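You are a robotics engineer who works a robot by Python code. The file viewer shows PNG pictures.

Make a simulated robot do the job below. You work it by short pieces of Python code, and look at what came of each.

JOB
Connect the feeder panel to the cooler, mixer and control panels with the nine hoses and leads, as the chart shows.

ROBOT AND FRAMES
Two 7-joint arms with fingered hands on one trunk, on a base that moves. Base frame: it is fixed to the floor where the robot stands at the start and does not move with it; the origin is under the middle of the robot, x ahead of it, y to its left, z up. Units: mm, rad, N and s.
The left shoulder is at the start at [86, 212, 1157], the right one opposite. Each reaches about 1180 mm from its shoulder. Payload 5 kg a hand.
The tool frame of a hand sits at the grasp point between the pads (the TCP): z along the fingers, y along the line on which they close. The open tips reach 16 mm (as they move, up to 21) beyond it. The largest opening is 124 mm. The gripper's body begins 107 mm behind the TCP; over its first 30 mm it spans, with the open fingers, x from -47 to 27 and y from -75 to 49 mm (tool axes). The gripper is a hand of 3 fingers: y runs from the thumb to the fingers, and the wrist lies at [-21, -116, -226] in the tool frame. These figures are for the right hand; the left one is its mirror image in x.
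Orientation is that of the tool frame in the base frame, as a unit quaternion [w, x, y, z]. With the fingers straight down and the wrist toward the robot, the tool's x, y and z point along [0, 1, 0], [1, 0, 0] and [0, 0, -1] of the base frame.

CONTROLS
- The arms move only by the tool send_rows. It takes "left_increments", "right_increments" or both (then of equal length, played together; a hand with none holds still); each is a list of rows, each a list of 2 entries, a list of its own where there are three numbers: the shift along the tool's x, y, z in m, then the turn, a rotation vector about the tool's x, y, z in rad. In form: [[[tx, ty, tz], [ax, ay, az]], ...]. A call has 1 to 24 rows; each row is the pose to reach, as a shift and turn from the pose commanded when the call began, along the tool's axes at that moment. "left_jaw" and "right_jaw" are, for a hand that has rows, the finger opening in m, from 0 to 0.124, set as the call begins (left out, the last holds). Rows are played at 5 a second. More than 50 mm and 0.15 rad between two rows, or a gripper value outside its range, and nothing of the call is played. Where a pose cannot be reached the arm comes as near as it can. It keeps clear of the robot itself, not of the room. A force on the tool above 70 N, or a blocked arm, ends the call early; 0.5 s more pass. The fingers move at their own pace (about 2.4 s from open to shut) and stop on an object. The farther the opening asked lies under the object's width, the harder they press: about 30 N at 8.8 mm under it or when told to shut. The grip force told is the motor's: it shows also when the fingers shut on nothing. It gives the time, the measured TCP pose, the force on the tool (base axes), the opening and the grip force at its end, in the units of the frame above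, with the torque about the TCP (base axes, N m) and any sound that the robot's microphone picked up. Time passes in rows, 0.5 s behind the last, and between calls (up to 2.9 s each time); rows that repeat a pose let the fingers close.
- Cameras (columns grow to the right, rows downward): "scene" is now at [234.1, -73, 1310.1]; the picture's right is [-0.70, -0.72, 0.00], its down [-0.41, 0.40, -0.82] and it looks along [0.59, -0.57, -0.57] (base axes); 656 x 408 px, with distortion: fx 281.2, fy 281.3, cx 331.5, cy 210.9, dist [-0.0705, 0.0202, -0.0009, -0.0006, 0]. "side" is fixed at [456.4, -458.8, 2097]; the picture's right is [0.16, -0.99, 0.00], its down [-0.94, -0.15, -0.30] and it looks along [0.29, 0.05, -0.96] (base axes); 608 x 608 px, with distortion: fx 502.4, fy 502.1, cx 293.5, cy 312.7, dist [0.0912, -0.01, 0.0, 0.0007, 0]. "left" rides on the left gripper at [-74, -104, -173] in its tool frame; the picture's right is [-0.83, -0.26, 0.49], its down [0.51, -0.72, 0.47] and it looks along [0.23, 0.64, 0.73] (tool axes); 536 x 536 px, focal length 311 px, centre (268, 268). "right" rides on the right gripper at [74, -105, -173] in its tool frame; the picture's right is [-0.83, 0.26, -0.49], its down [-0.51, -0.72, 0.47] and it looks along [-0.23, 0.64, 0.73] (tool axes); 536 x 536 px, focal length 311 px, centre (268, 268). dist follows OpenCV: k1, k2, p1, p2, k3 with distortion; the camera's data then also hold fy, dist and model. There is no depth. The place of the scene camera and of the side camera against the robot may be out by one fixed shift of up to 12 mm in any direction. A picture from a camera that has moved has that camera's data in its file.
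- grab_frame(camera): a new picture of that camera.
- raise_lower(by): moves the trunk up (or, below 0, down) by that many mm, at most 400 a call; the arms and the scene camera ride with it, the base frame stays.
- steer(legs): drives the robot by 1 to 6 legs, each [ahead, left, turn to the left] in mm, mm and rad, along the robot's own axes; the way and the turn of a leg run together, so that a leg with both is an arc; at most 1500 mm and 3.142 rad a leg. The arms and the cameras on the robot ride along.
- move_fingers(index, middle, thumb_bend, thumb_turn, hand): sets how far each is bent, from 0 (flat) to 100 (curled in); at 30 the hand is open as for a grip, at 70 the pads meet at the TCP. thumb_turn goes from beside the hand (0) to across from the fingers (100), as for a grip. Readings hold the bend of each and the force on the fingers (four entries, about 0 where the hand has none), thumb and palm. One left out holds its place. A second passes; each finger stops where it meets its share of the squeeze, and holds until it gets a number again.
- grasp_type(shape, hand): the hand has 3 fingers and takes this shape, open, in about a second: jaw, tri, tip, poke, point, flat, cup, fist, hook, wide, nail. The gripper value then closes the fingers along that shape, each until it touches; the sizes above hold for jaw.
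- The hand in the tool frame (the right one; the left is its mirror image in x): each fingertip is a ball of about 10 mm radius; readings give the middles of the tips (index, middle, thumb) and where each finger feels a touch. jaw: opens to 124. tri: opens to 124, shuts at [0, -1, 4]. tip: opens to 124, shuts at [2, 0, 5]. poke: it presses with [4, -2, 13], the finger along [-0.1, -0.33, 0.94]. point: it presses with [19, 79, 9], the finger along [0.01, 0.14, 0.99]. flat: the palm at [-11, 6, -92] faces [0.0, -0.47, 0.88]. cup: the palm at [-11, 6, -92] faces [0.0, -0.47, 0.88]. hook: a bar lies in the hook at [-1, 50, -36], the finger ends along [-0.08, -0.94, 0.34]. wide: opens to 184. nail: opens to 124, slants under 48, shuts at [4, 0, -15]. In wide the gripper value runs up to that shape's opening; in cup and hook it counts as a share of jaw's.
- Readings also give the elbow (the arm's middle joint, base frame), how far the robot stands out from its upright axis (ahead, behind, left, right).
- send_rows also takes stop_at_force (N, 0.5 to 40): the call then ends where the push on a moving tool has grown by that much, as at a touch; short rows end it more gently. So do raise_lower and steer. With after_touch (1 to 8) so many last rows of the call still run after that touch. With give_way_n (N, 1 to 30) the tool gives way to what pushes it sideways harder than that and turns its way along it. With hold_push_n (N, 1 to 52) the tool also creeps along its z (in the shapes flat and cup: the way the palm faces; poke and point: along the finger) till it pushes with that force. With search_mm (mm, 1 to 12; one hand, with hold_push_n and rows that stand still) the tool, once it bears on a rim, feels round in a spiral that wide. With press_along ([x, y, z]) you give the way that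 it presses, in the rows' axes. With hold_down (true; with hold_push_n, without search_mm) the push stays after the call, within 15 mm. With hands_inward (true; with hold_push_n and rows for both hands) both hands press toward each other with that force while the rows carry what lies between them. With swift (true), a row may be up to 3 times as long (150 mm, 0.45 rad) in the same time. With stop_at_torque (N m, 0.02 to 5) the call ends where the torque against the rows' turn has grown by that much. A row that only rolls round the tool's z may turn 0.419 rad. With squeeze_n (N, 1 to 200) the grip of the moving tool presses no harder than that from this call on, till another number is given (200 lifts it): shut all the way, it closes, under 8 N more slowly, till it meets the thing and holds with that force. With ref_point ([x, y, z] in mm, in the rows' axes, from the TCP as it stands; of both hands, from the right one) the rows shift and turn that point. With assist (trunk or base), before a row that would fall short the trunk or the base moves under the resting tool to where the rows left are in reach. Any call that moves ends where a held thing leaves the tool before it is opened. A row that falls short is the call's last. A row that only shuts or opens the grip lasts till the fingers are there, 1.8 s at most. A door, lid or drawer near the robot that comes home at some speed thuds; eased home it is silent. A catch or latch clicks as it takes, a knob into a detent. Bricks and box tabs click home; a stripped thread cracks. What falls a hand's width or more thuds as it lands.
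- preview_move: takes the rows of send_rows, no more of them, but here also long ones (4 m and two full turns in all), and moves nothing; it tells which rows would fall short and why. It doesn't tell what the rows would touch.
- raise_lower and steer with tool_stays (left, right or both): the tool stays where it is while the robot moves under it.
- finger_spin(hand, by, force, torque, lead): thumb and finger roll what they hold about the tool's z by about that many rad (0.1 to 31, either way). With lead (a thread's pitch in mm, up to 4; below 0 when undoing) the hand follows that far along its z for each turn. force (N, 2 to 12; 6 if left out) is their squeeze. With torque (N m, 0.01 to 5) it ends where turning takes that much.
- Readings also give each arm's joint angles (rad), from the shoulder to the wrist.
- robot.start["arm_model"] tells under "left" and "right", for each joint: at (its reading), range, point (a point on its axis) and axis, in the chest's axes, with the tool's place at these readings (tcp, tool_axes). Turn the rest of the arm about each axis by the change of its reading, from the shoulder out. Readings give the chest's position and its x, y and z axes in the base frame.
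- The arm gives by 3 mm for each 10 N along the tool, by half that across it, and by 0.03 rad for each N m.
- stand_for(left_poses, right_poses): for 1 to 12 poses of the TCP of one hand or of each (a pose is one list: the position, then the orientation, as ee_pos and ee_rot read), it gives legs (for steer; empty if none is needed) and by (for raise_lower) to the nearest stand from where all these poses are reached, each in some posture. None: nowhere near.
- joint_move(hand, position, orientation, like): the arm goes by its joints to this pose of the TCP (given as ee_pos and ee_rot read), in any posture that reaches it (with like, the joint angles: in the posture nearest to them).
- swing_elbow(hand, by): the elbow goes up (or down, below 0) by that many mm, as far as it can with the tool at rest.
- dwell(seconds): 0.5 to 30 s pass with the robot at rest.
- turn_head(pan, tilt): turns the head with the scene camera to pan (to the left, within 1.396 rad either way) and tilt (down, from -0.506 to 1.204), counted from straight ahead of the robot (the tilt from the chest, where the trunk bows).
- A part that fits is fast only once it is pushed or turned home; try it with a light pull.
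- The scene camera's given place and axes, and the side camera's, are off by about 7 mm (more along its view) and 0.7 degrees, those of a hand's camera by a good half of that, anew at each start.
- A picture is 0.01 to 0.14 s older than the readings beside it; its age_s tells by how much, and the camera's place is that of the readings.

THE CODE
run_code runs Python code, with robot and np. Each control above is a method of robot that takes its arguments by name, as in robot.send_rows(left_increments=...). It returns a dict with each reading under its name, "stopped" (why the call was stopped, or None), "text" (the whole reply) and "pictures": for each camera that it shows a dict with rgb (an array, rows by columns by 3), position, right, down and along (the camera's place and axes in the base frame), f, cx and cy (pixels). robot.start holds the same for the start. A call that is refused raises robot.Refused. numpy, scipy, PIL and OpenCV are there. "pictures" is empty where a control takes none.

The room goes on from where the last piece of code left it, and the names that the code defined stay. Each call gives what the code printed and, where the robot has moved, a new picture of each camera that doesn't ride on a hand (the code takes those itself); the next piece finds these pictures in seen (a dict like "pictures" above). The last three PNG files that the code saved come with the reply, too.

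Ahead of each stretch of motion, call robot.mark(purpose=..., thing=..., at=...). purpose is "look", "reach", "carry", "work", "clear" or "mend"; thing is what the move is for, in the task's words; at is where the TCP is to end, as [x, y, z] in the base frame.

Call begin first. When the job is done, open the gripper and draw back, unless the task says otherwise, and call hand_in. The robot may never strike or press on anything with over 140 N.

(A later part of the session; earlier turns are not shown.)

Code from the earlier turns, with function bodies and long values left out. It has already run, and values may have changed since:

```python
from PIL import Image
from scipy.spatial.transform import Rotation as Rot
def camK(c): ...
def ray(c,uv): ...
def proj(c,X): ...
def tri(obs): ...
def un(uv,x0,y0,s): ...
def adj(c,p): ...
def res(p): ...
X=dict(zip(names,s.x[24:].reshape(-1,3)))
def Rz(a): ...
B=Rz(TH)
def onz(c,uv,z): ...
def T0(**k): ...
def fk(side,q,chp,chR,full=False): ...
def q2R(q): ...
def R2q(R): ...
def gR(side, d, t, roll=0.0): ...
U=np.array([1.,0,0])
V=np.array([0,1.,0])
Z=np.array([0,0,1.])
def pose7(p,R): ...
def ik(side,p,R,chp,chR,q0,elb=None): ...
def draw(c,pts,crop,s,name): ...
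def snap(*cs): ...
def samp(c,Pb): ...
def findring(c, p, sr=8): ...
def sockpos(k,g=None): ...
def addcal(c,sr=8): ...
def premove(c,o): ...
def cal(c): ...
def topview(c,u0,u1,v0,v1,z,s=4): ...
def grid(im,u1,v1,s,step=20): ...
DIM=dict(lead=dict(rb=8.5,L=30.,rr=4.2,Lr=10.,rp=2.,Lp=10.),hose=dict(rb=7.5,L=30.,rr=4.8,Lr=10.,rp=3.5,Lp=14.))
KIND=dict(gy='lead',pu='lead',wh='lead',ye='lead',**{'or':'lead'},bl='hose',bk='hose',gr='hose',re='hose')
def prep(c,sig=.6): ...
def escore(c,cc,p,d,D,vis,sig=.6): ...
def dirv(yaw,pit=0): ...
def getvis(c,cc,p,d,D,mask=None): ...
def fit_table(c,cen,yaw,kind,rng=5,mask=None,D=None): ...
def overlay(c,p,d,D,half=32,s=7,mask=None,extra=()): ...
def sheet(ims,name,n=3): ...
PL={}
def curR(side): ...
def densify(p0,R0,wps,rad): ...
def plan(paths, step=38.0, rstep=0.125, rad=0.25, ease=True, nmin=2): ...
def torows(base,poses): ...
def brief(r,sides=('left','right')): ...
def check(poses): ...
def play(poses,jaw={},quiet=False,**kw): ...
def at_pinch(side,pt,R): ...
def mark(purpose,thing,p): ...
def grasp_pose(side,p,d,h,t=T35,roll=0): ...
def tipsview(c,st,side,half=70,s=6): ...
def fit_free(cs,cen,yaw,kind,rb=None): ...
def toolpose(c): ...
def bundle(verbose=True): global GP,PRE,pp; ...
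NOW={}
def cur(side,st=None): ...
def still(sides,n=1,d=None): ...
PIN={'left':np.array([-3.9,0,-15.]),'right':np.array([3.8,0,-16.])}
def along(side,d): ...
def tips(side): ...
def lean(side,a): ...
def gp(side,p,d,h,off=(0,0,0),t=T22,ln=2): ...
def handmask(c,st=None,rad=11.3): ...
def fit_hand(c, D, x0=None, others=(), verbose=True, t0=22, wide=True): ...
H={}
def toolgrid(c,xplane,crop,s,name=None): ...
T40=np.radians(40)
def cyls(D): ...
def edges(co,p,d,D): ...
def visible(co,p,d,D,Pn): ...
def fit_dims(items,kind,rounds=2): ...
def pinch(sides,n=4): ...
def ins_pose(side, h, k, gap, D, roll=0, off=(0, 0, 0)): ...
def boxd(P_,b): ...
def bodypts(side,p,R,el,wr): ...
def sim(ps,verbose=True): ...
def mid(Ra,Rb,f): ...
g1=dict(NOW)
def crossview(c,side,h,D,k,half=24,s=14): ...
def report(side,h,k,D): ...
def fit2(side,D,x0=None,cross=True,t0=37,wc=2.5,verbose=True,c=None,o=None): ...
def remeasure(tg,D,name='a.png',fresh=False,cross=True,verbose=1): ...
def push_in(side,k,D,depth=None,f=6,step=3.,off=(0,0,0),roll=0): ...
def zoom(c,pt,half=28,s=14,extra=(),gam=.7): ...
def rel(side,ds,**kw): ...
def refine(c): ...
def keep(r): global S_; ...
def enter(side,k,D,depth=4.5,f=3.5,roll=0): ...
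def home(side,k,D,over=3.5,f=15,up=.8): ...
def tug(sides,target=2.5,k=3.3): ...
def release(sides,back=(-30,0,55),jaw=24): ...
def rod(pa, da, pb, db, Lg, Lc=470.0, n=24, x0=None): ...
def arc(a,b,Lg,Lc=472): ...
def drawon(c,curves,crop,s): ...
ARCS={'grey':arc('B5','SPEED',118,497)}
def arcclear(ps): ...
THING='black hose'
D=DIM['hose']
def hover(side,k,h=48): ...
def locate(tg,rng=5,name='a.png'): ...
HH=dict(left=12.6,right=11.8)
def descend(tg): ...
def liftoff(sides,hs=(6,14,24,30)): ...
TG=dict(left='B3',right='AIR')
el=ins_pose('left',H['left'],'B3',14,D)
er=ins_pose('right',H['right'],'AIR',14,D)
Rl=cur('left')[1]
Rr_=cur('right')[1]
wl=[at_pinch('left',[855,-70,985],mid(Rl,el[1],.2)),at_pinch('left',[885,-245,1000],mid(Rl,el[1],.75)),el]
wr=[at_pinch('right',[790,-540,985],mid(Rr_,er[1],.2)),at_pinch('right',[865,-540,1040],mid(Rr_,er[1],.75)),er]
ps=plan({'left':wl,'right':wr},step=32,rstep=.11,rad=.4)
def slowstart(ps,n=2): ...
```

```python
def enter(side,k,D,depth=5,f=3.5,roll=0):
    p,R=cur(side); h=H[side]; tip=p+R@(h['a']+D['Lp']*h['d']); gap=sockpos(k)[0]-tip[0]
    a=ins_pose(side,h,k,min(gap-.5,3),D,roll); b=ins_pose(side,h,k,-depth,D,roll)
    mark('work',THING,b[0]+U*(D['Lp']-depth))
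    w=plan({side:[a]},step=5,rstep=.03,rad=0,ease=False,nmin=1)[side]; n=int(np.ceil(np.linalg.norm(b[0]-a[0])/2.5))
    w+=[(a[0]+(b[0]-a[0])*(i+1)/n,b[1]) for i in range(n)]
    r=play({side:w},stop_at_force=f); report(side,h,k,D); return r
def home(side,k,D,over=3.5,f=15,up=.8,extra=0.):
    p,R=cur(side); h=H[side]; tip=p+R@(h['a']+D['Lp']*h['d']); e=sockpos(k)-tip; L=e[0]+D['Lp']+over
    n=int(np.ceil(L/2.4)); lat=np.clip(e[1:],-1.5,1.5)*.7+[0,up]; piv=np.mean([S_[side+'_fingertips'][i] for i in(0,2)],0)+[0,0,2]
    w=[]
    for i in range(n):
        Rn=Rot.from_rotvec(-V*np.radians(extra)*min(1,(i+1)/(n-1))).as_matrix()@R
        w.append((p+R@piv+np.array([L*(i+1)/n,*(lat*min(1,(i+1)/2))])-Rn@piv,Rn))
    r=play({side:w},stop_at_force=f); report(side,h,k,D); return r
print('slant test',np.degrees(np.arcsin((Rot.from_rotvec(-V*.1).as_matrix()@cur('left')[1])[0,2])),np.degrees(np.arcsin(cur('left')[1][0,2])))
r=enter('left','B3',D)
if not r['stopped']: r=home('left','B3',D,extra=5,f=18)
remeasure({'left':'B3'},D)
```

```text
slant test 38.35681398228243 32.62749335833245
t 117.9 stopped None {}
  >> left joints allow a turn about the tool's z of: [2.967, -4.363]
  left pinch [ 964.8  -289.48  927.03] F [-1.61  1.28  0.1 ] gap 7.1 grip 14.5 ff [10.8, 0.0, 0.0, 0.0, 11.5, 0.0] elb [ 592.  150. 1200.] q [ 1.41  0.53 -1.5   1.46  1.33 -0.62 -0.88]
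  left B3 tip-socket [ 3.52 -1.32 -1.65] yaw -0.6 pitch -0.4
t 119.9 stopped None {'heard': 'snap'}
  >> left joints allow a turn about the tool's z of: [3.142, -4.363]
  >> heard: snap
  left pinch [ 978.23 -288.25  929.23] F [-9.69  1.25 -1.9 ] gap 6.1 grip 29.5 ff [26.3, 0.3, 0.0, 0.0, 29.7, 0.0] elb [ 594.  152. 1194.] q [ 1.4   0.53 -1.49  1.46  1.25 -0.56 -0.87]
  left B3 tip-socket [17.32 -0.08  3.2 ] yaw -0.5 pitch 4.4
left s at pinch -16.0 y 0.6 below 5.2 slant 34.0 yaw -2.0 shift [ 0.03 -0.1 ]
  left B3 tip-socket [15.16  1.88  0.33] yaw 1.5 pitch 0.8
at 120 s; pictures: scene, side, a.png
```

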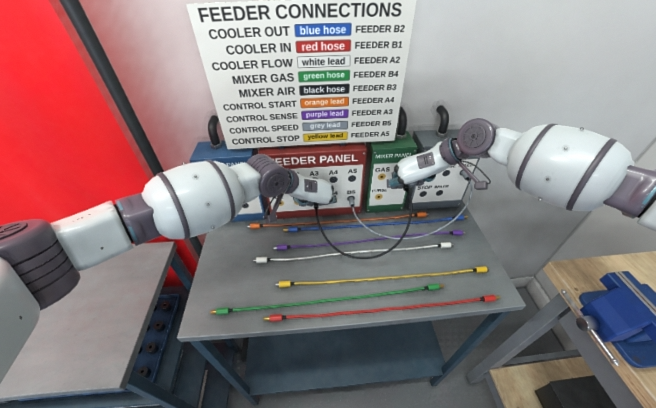

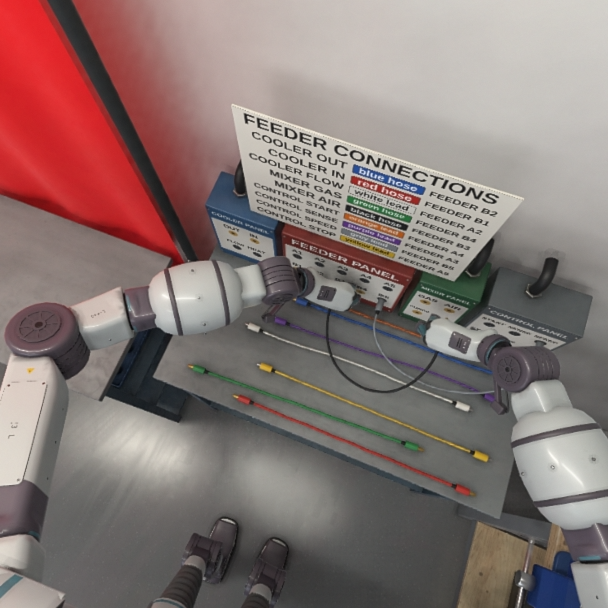

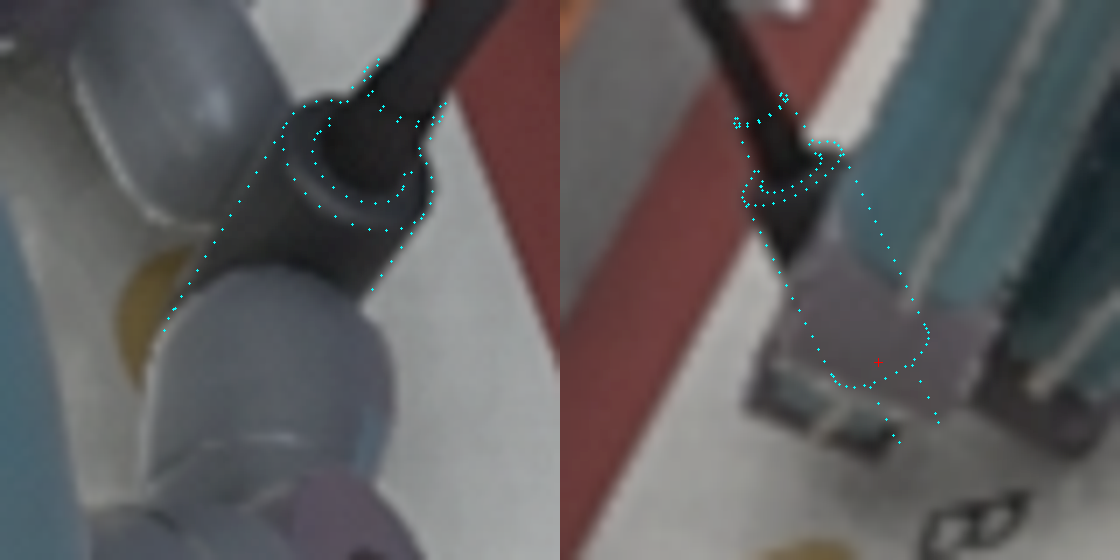

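```python
remeasure({'right':'AIR'},D)
r=enter('right','AIR',D)
if not r['stopped']: r=home('right','AIR',D,extra=5,f=18)
remeasure({'right':'AIR'},D)
```

```text
right s at pinch -16.0 y -0.0 below 4.2 slant 33.0 yaw 1.2 shift [-0.51  0.01]
  right AIR tip-socket [-18.72   0.81   0.58] yaw 3.7 pitch -0.6
t 122.2 stopped None {}
  >> right joints allow a turn about the tool's z of: [0.349, -2.967]
  right pinch [ 966.4  -542.26 1007.94] F [-1.8  -0.19 -0.6 ] gap 6.3 grip 19.7 ff [12.6, 0.0, 0.0, 0.1, 12.5, 0.1] elb [ 483. -863. 1250.] q [ 1.41  0.98 -1.35  1.54  1.78 -0.7  -1.4 ]
  right AIR tip-socket [ 4.94  0.46 -0.4 ] yaw 0.1 pitch -0.1
t 123.7 stopped None {'heard': 'snap'}
  >> right joints allow a turn about the tool's z of: [0.349, -3.142]
  >> heard: snap
  right pinch [ 977.38 -541.63 1008.95] F [-9.13 -0.37 -1.5 ] gap 5.6 grip 29.8 ff [27.3, 0.1, 0.0, 0.0, 28.3, 0.1] elb [ 481. -862. 1246.] q [ 1.38  0.98 -1.34  1.55  1.75 -0.63 -1.43]
  right AIR tip-socket [16.28  1.    3.33] yaw -0.1 pitch 4.9
right s at pinch -15.7 y -0.2 below 4.7 slant 36.9 yaw 0.8 shift [-0.01 -0.08]
  right AIR tip-socket [15.59  0.73  0.57] yaw -0.4 pitch 0.9
at 124 s; pictures: scene, side, a.png
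```

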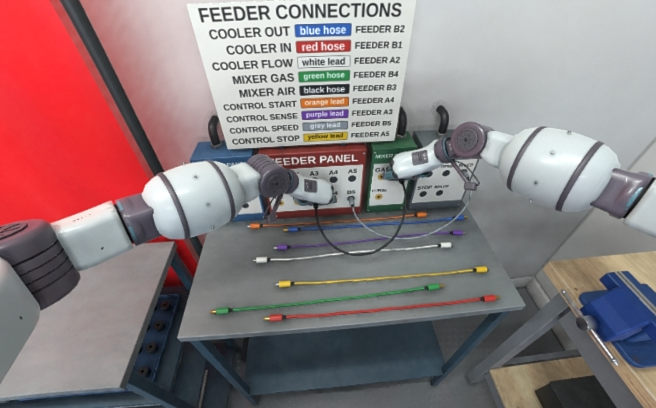

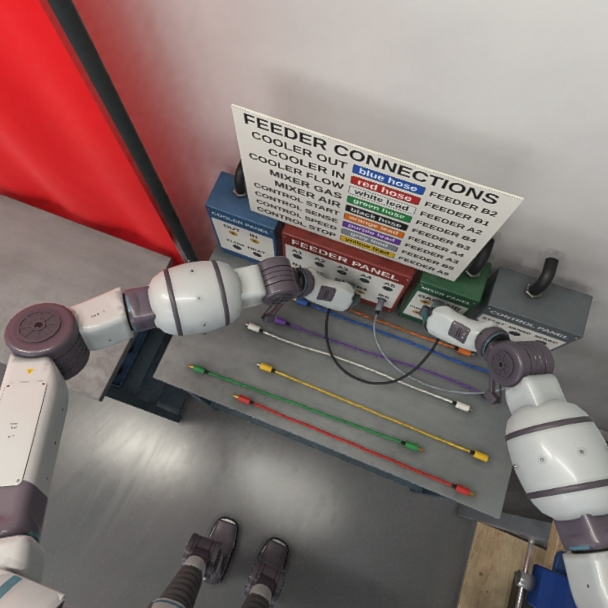

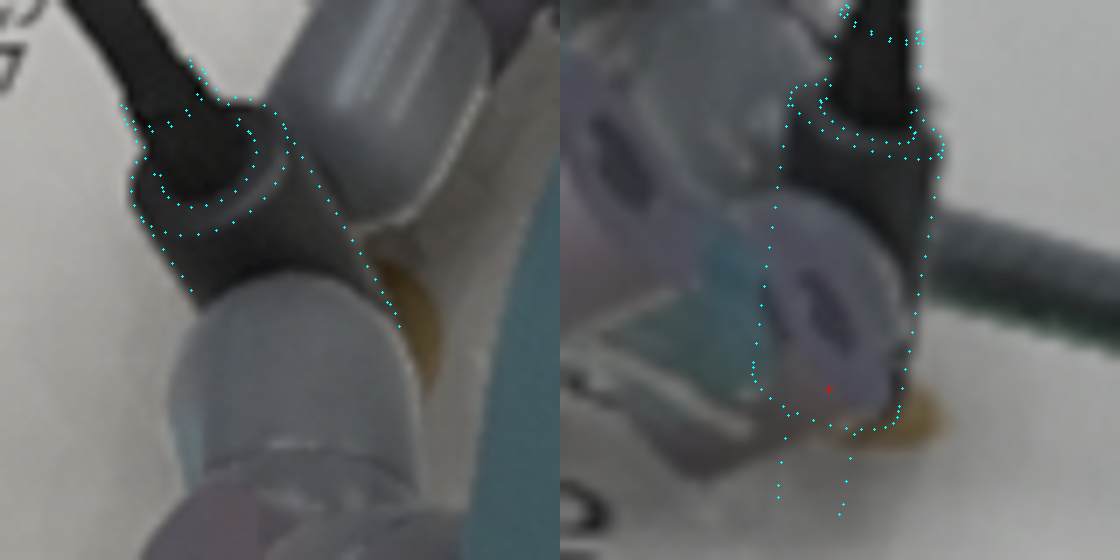

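```python
def finish(tg,D,back=(-30,0,55)):
    sides=tuple(tg); r=tug(sides,3,2.1); ok=True
    for s_,k in tg.items():
        H[s_]=fit2(s_,D,H[s_]['x'],verbose=0,cross=len(tg)==2); report(s_,H[s_],k,D); p,R=cur(s_)
        ok&=abs((p+R@H[s_]['a']-sockpos(k))[0])<1.8
    print('stayed home',ok)
    if ok: release(sides,back)
    return ok
finish(TG,D)
cv_=[(arc('B3','AIR',Lg,497),col) for Lg,col in((130,(255,0,0)),(170,(0,255,0)),(220,(0,128,255)))]
g2=snap('scene','side')
sheet([drawon(g2['scene'],cv_,(290,150,490,290),4),drawon(g2['side'],cv_,(300,280,500,420),4),drawon(NOW['left'],cv_,(0,0,536,536),1.4),drawon(NOW['right'],cv_,(0,0,536,536),1.4)],'a.png',2)
```

```text
t 125.1 stopped None {}
  >> left joints allow a turn about the tool's z of: [3.142, -4.363]
  >> right joints allow a turn about the tool's z of: [0.349, -3.142]
  left pinch [ 977.34 -286.76  928.25] F [0.64 3.62 0.2 ] gap 5.3 grip 30.2 ff [22.2, 0.1, 0.1, 0.1, 26.2, 0.0] elb [ 591.  155. 1192.] q [ 1.39  0.54 -1.49  1.47  1.23 -0.56 -0.85]
  right pinch [ 975.68 -542.55 1007.39] F [-1.12 -2.81 -0.3 ] gap 5.5 grip 30.3 ff [26.3, 0.1, 0.0, 0.1, 29.1, 0.1] elb [ 480. -863. 1252.] q [ 1.4   0.99 -1.36  1.56  1.76 -0.61 -1.42]
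  left B3 tip-socket [15.91  0.99  0.73] yaw -1.6 pitch 2.1
  right AIR tip-socket [15.34 -0.69  0.94] yaw 0.0 pitch 3.0
stayed home True
{'left': 25.0, 'right': 25.5}
t 128.2 stopped None {}
  >> left joints allow a turn about the tool's z of: [3.316, -3.84]
  >> right joints allow a turn about the tool's z of: [0.349, -3.142]
  left pinch [ 944.8  -289.48  983.84] F [0.25 0.26 0.7 ] gap 25.0 grip 0.2 ff [0.0, 0.0, 0.0, 0.0, 0.0, 0.1] elb [ 582.  181. 1218.] q [ 1.44  0.6  -1.48  1.62  1.17 -0.63 -0.72]
  right pinch [ 945.32 -541.92 1063.32] F [-0.15 -0.24  1.  ] gap 25.4 grip 0.1 ff [0.1, 0.0, 0.1, 0.0, 0.1, 0.0] elb [ 458. -883. 1275.] q [ 1.45  1.06 -1.35  1.69  1.7  -0.66 -1.31]
at 128 s; pictures: scene, side, a.png
```

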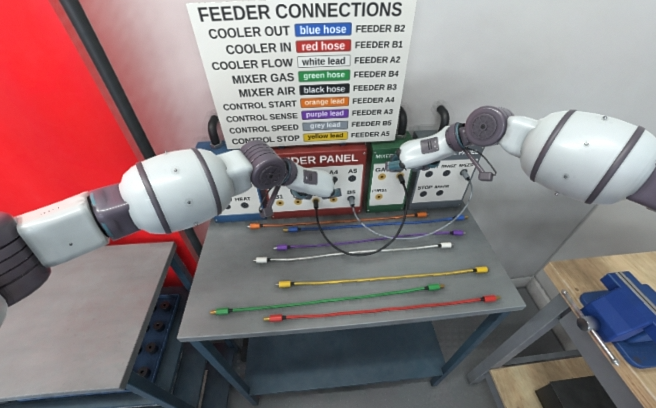

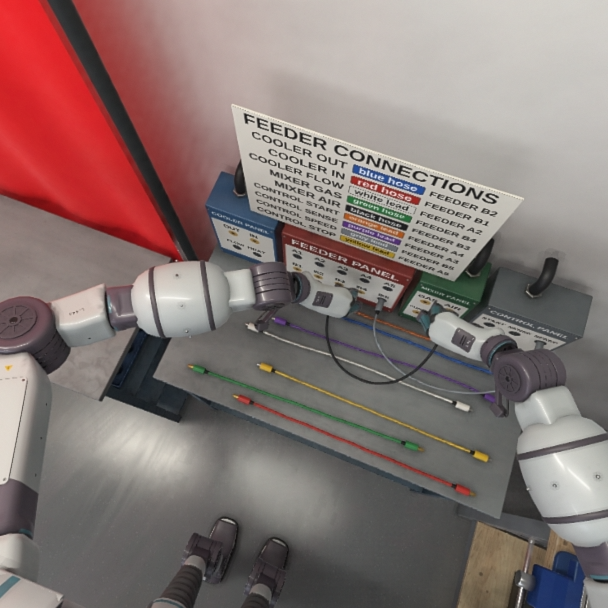

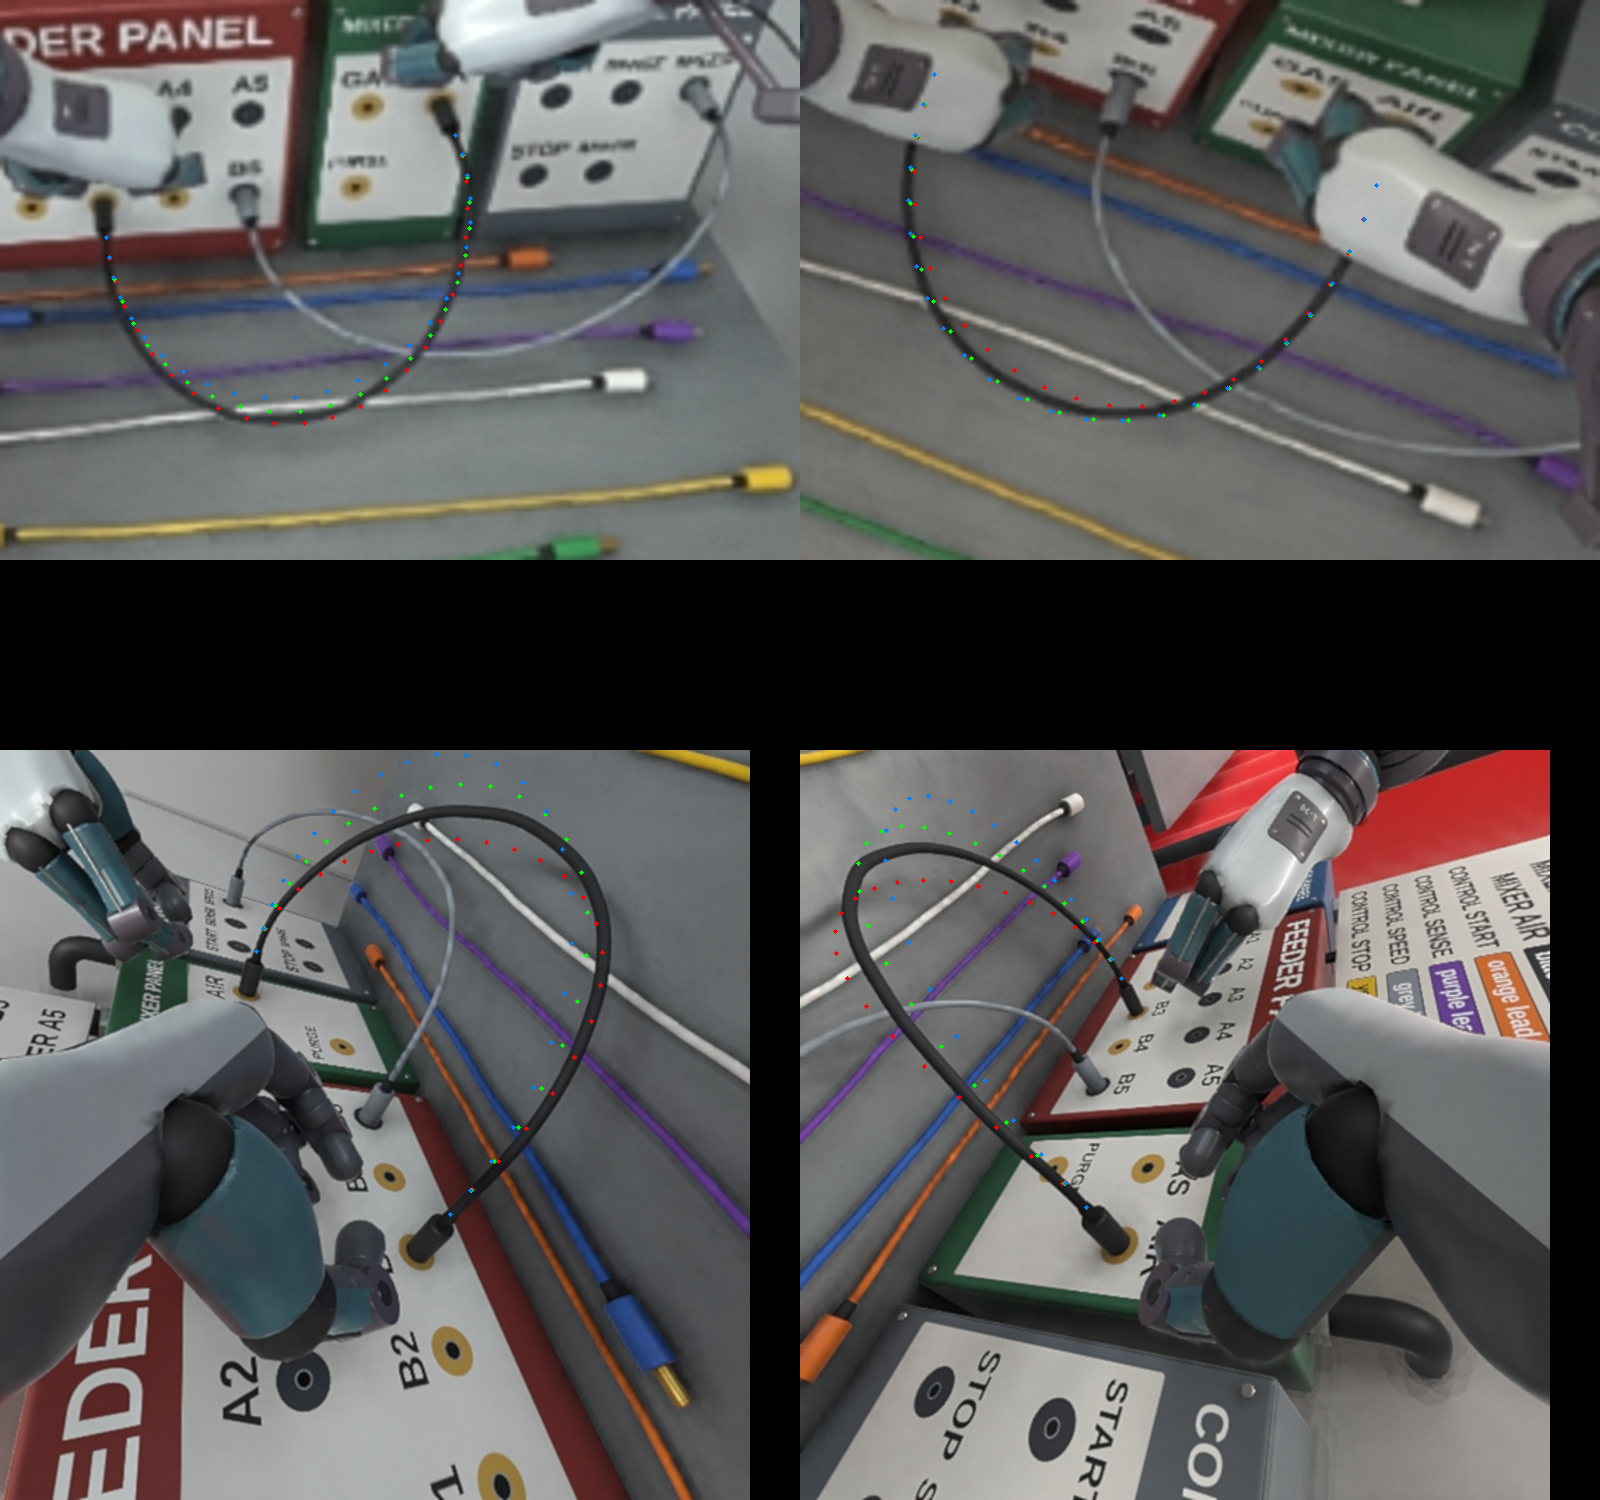

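```python
ARCS['black']=arc('B3','AIR',150,497)
def crop(c,box,s,gam=.6):
    im=np.array(Image.fromarray(c['rgb']).crop(box).resize(((box[2]-box[0])*s,(box[3]-box[1])*s),Image.BICUBIC)); return (255*(im/255.)**gam).astype(np.uint8)
sheet([crop(g1['left'],(50,20,160,130),7),crop(g1['right'],(230,200,340,310),7),crop(g1['right'],(230,300,340,410),7),crop(g1['right'],(250,60,360,170),7)],'a.png',2)
```

```text
at 128 s; pictures: a.png
```

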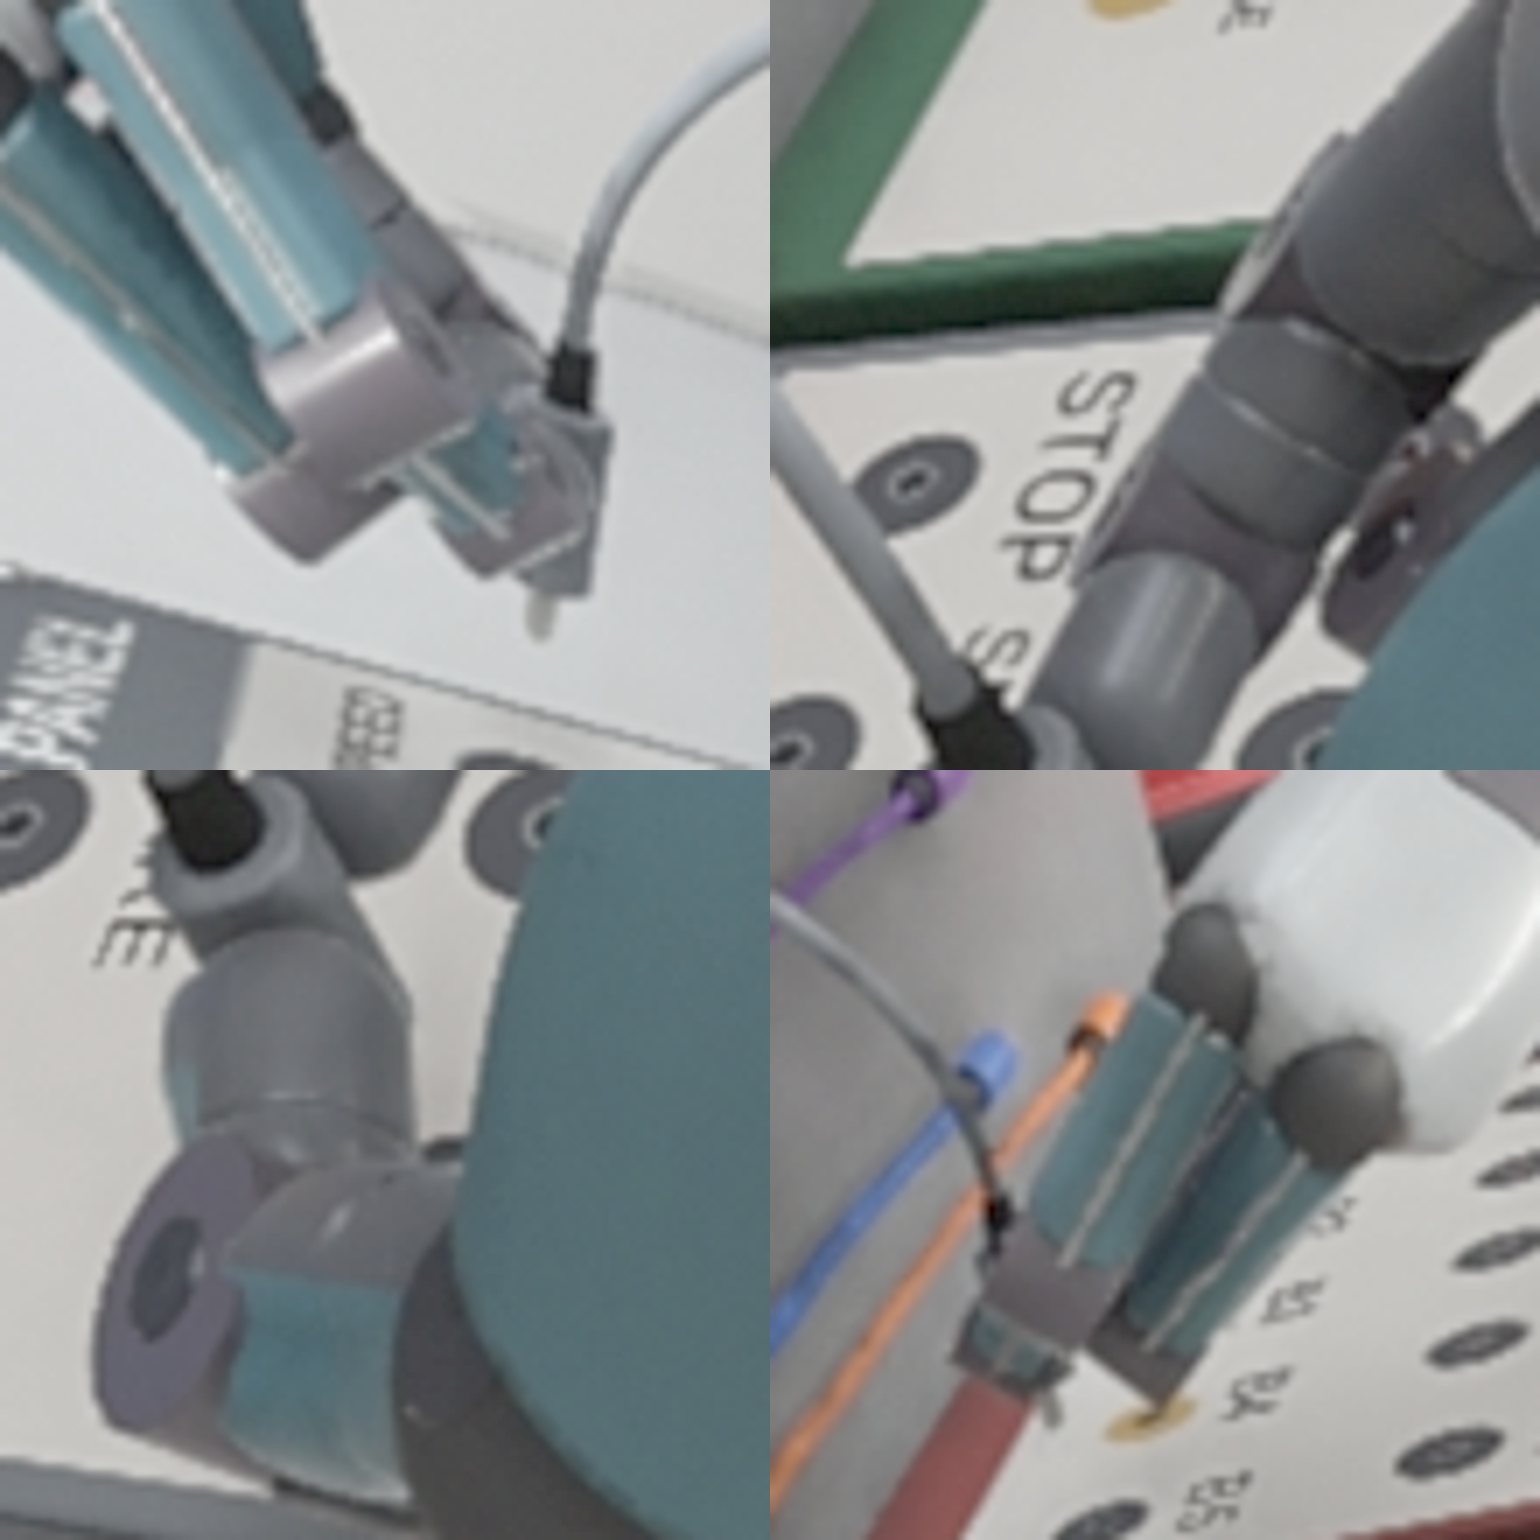

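```python
cl,cr=cal(g1['left']),cal(g1['right']); p,R=toolpose(g1['right'])
h=fit2('right',DIM['lead'],c=g1['right'],o=g1['left'],verbose=0); a=p+R@h['a']
for k,(ul,ur) in dict(PIP=((428,335),(1282-770,225)),DIP=((562,462),(1115-770,520))).items():
    x,e=tri([(cl,un(ul,50,20,7)),(cr,un(ur,230,200,7))]); x=B.T@x; print(k,'tool',R.T@(x-p),'from plug front',x-a,e)
for xx in(13,15,17):
    o,d=ray(cr,un((165,1278-770),230,300,7)); o=R.T@(B.T@o-p); d=R.T@B.T@d; x=o+d*(xx-o[0])/d[0]; print('IP',x,p+R@x-a)
print(g1['right']['st']['right_fingertips'])
```

```text
PIP tool [ 17.26  49.1  -45.34] from plug front [-48.57  50.18  20.31] [0.3, 0.3]
DIP tool [ 15.17  28.9  -19.44] from plug front [-30.26  30.79   1.02] [1.3, 1.3]
IP [ 13.   -43.44 -26.62] [-29.52 -41.59   8.11]
IP [ 15.   -45.52 -31.55] [-34.01 -43.87  10.82]
IP [ 17.   -47.59 -36.48] [-38.49 -46.15  13.53]
[[6.0, 11.5, -15.2], [-12.6, -1.9, -73.1], [5.5, -16.9, -15.3]]
at 128 s; pictures: none, as the robot has not moved
```

```python
g2=snap('scene','side')
for k in 'grL grR yeL yeR reL reR'.split():
    x=B.T@X[k]+[-1,-3,0]; yaw=np.pi/2*(1 if k[2]=='L' else -1)
    p,d,sc_=fit_table(g2['side'],x[:2],yaw,KIND[k[:2]],3); p2,d2,_=fit_table(g2['scene'],x[:2],yaw,KIND[k[:2]],3)
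    PL[k]=((p+p2)/2,(d+d2)/np.linalg.norm(d+d2)); print(k,p-15*d,p2-15*d2,d,d2)
THING='green hose'; D=DIM['hose']
def to_hover(kl,kr,hl_=48,hr_=48,vl=None,vr=None):
    hl=hover('left',kl,hl_); hr=hover('right',kr,hr_); w={}
    for s_,hh,vv in(('left',hl,vl),('right',hr,vr)):
        p,R=cur(s_); a=p+R@PIN[s_]; b=hh[0]+hh[1]@PIN[s_]
        m1=a+(b-a)*.35; m1[2]=max(a[2]+10,1030); m1[0]=min(m1[0],880); m2=a+(b-a)*.92; m2[2]=965
        if vv: m1,m2=vv
        w[s_]=[at_pinch(s_,m1,mid(R,hh[1],.35)),at_pinch(s_,m2,mid(R,hh[1],.93)),hh]
    ps=plan(w,step=42,rstep=.13,rad=.4); print(check(ps).split('\n')[0]); sim(ps); arcclear(ps); return ps
ps=to_hover('grL','grR')
```

```text
grL [678.7  -34.62 857.4 ] [678.34 -34.23 857.4 ] [-0.04  1.    0.  ] [-0.02  1.    0.  ]
grR [ 695.6  -580.97  857.4 ] [ 694.88 -579.43  857.4 ] [ 0.05 -1.    0.  ] [ 0.11 -0.99  0.  ]
yeL [ 742.25 -189.04  857.6 ] [ 742.49 -188.48  857.6 ] [-0.01  1.    0.  ] [0.03 1.   0.  ]
yeR [ 733.26 -735.52  857.6 ] [ 733.13 -733.17  857.6 ] [-0.03 -1.    0.  ] [-0.02 -1.    0.  ]
reL [ 649.34 -169.04  857.4 ] [ 648.69 -168.86  857.4 ] [-0.03  1.    0.  ] [0.01 1.   0.  ]
reR [ 646.06 -715.73  857.4 ] [ 645.08 -714.59  857.4 ] [-0.02 -1.    0.  ] [-0.02 -1.    0.  ]
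every row is in reach
 sim left joint margin 0.06 (j6) least clearance (65, 'table', 11) elbow [ 425.  263. 1092.]
 sim right joint margin 0.20 (j4) least clearance (52, 'vise', 0) elbow [ 402. -874. 1159.]
 arm to arm 155 row 0 (np.int64(8), np.int64(13)) rows 15 pinch span max 534
 arcs left {}
 arcs right {}
at 128 s; pictures: scene, side
```

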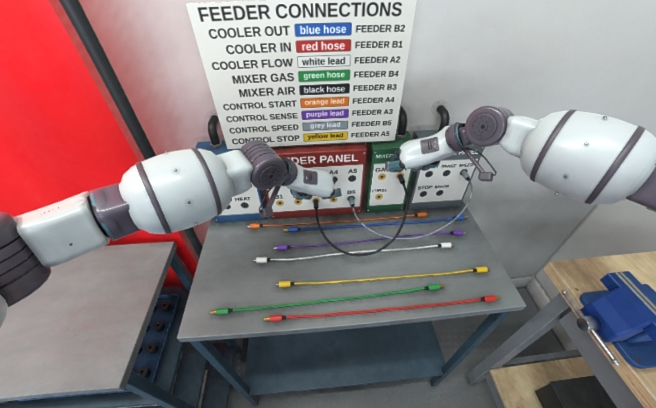

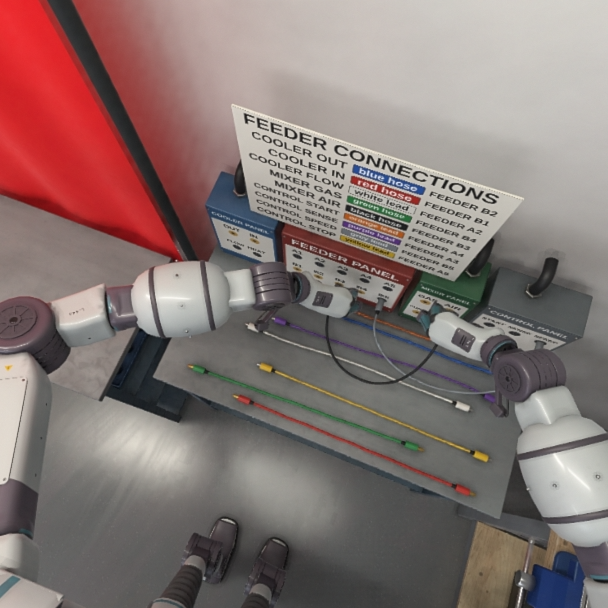

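```python
mark('reach',THING,hover('left','grL',12)[0])
r=play(ps,jaw=dict(left=23,right=23))
locate(dict(left='grL',right='grR'))
```

```text
t 131.8 stopped None {}
  >> left joints allow a turn about the tool's z of: [4.712, -2.269]
  >> right joints allow a turn about the tool's z of: [2.793, -4.712]
  left pinch [676.29 -38.88 898.63] F [ 0.24 -0.15 -0.2 ] gap 23.6 grip 0.0 ff [0.0, 0.0, 0.0, 0.0, 0.1, 0.0] elb [ 423.  264. 1086.] q [ 0.91  0.82 -1.35  2.23 -0.07 -1.96  0.96]
  right pinch [ 692.97 -576.21  898.69] F [0.23 0.36 0.1 ] gap 23.1 grip 0.0 ff [0.0, 0.1, 0.0, 0.1, 0.1, 0.1] elb [ 401. -876. 1159.] q [ 0.98  1.03 -1.42  2.26 -0.02 -1.71  0.97]
grL [678.14 -33.75 857.4 ] yaw 92.7 moved [-0.38  0.68] score 4.68
grR [ 695.09 -581.65  857.4 ] yaw -89.4 moved [-0.15 -1.45] score 4.22
at 132 s; pictures: scene, side, a.png
```

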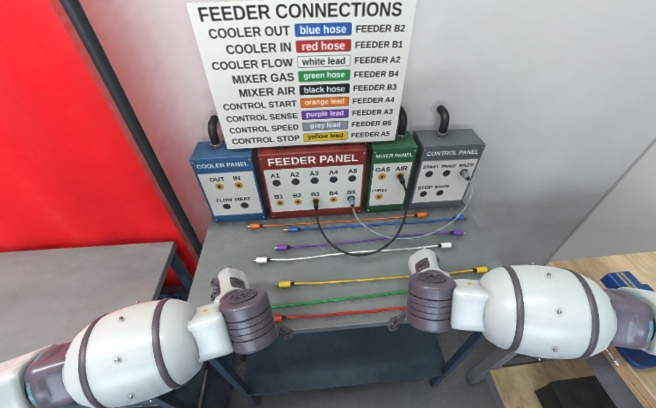

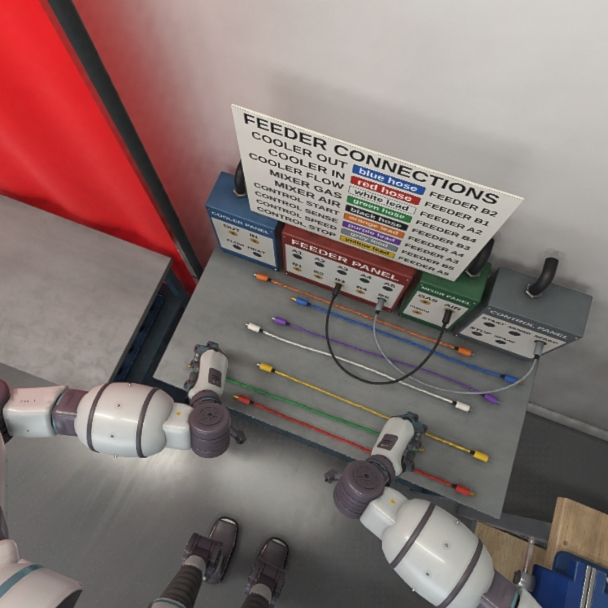

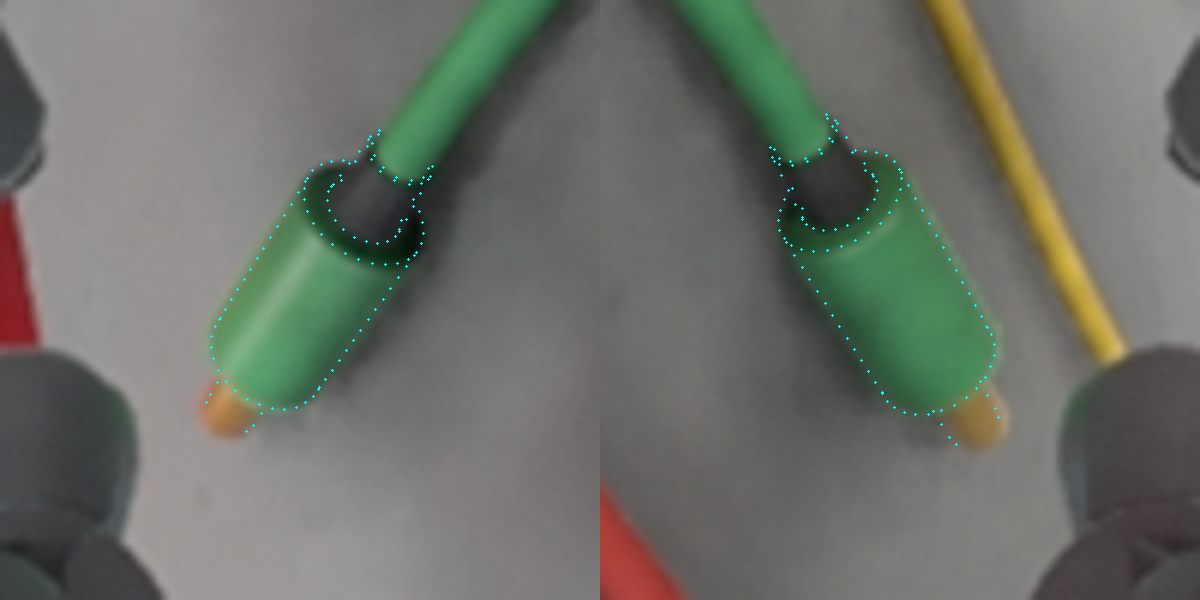

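```python
HH=dict(left=11.6,right=11.3)
r=descend(dict(left='grL',right='grR'))
pinch(('left','right'),3)
sheet([tipsview(NOW[s_],S_,s_,45,7) for s_ in('left','right')],'a.png')
```

```text
t 133.9 stopped None {}
  >> left joints allow a turn about the tool's z of: [4.712, -0.175]
  >> right joints allow a turn about the tool's z of: [2.793, -4.712]
  left pinch [678.14 -41.13 861.65] F [0.  0.  1.8] gap 23.6 grip 0.1 ff [0.1, 0.0, 0.1, 0.1, 2.4, 0.0] elb [ 415.  255. 1076.] q [ 0.88  0.79 -1.36  2.16 -0.1  -1.92  0.98]
  right pinch [ 695.01 -575.15  862.04] F [-0.35  0.64  3.9 ] gap 23.2 grip 0.0 ff [0.0, 0.0, 0.0, 0.0, 2.5, 0.0] elb [ 405. -862. 1136.] q [ 0.94  0.98 -1.42  2.18 -0.04 -1.74  1.02]
t 135.0 stopped None {}
  >> left joints allow a turn about the tool's z of: [4.712, -0.175]
  >> right joints allow a turn about the tool's z of: [2.793, -4.712]
  left pinch [678.42 -40.82 861.73] F [ 0.65 -0.16  3.2 ] gap 23.2 grip 0.1 ff [0.1, 0.0, 0.0, 0.0, 3.5, 0.0] elb [ 417.  254. 1074.] q [ 0.87  0.79 -1.36  2.16 -0.1  -1.91  0.98]
  right pinch [ 696.13 -575.86  861.61] F [ 0.04 -0.2   4.6 ] gap 24.6 grip 0.1 ff [0.0, 0.1, 0.0, 0.0, 1.6, 0.1] elb [ 405. -862. 1136.] q [ 0.94  0.98 -1.42  2.18 -0.04 -1.73  1.02]
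 tips left [array([699.6 , -39.63, 862.2 ]), array([656.55, -42.62, 862.82])] touch [None, None, array([664.21, -41.01, 850.78])]
 tips right [array([ 718.08, -575.4 ,  861.5 ]), array([ 673.16, -576.74,  862.12])] touch [None, None, array([ 680.71, -577.03,  849.49])]
t 136.3 stopped None {}
  >> left joints allow a turn about the tool's z of: [4.712, -0.175]
  >> right joints allow a turn about the tool's z of: [2.793, -4.712]
  left pinch [679.43 -40.96 861.88] F [0.34 1.71 5.  ] gap 9.3 grip 4.8 ff [8.8, 0.1, 0.0, 0.0, 4.1, 0.0] elb [ 417.  254. 1074.] q [ 0.88  0.79 -1.36  2.16 -0.11 -1.91  0.98]
  right pinch [ 695.84 -576.32  861.87] F [ 0.42 -1.44  3.7 ] gap 11.0 grip 4.8 ff [6.3, 0.0, 0.0, 0.1, 3.4, 0.1] elb [ 405. -862. 1136.] q [ 0.94  0.98 -1.42  2.18 -0.05 -1.73  1.02]
 tips left [array([692.4 , -41.3 , 860.31]), array([662.85, -41.82, 862.72])] touch [array([685.61, -40.32, 854.89]), None, array([670.07, -41.25, 861.07])]
 tips right [array([ 708.67, -575.55,  860.31]), array([ 677.75, -577.66,  862.95])] touch [array([ 701.84, -576.72,  854.98]), None, array([ 686.96, -576.48,  859.83])]
at 136 s; pictures: scene, side, a.png
```

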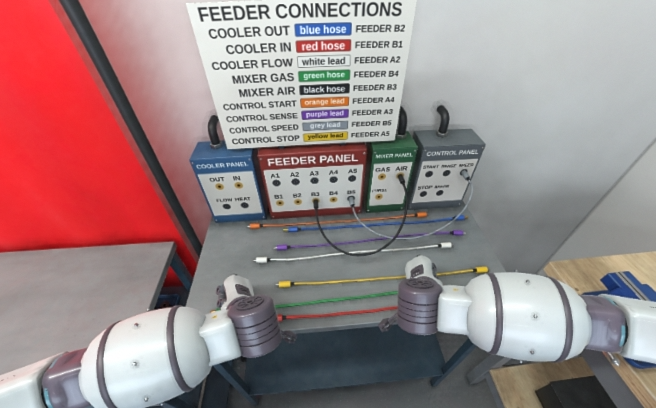

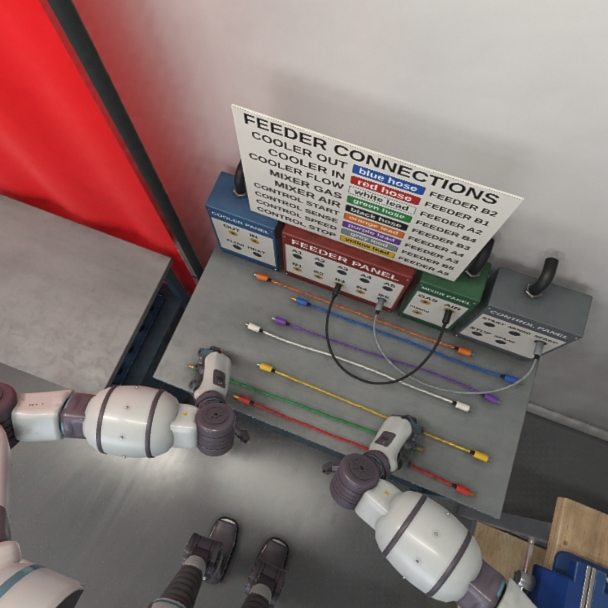

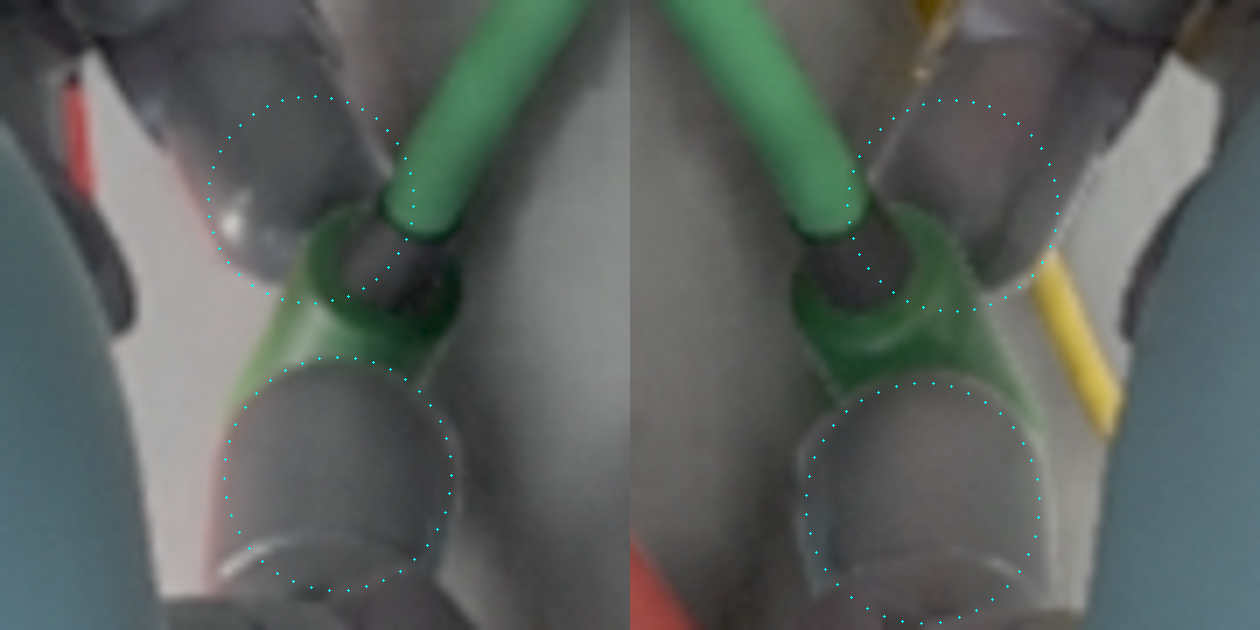

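```python
mark('carry',THING,sockpos('B4')-18*U)
r=liftoff(('left','right'),(4,10,14))
for s_ in('left','right'): H[s_]=fit2(s_,D,cross=False)
sheet([H[s_]['im'] for s_ in H],'a.png')
TG=dict(left='B4',right='GAS'); ROLL=dict(left=lean('left',-6),right=lean('right',-6))
el=ins_pose('left',H['left'],'B4',12,D,ROLL['left']); er=ins_pose('right',H['right'],'GAS',12,D,ROLL['right'])
print('thumb side up?',el[1][2,1],er[1][2,1])
Rl=cur('left')[1]; Rr_=cur('right')[1]
wl=[at_pinch('left',[715,-90,1000],mid(Rl,el[1],.15)),at_pinch('left',[850,-270,1045],mid(Rl,el[1],.75)),(el[0]+[-15,4,45],el[1]),el]
wr=[at_pinch('right',[720,-570,1000],mid(Rr_,er[1],.15)),at_pinch('right',[835,-525,1080],mid(Rr_,er[1],.75)),(er[0]+[-20,-4,40],er[1]),er]
ps=plan({'left':wl,'right':wr},step=34,rstep=.11,rad=.4); print(check(ps).split('\n')[0]); sim(ps); arcclear(ps)
```

```text
t 137.3 stopped None {}
  >> left joints allow a turn about the tool's z of: [4.712, -2.269]
  >> right joints allow a turn about the tool's z of: [0.349, -4.712]
  left pinch [679.48 -42.03 874.42] F [-0.1  -0.02 -0.6 ] gap 8.3 grip 3.2 ff [3.2, 0.0, 0.1, 0.0, 2.9, 0.0] elb [ 421.  256. 1078.] q [ 0.89  0.79 -1.35  2.18 -0.1  -1.93  0.96]
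  right pinch [ 696.73 -573.93  875.74] F [ 0.36 -0.23 -1.2 ] gap 8.3 grip 3.1 ff [2.5, 0.1, 0.0, 0.0, 2.4, 0.0] elb [ 405. -863. 1138.] q [ 0.94  0.98 -1.41  2.2  -0.04 -1.75  1.01]
left s at pinch -21.8 y 0.6 below 4.0 slant 34.0 yaw -2.5 shift [0.03 0.01]
right s at pinch -21.9 y 0.9 below 4.3 slant 35.3 yaw -1.0 shift [-0.02 -0.  ]
thumb side up? -0.10443117986448257 -0.10451257299632312
every row is in reach
 sim left joint margin 0.07 (j6) least clearance (50, 'panel', 11) elbow [ 602.  116. 1176.]
 sim right joint margin 0.16 (j4) least clearance (40, 'vise', 0) elbow [ 497. -853. 1258.]
 arm to arm 31 row 20 (np.int64(8), np.int64(13)) rows 21 pinch span max 525
 arcs left {'grey': (8, 20, 13), 'black': (9, 20, 12)}
 arcs right {'black': (10, 20, 12)}
at 137 s; pictures: scene, side, a.png
```

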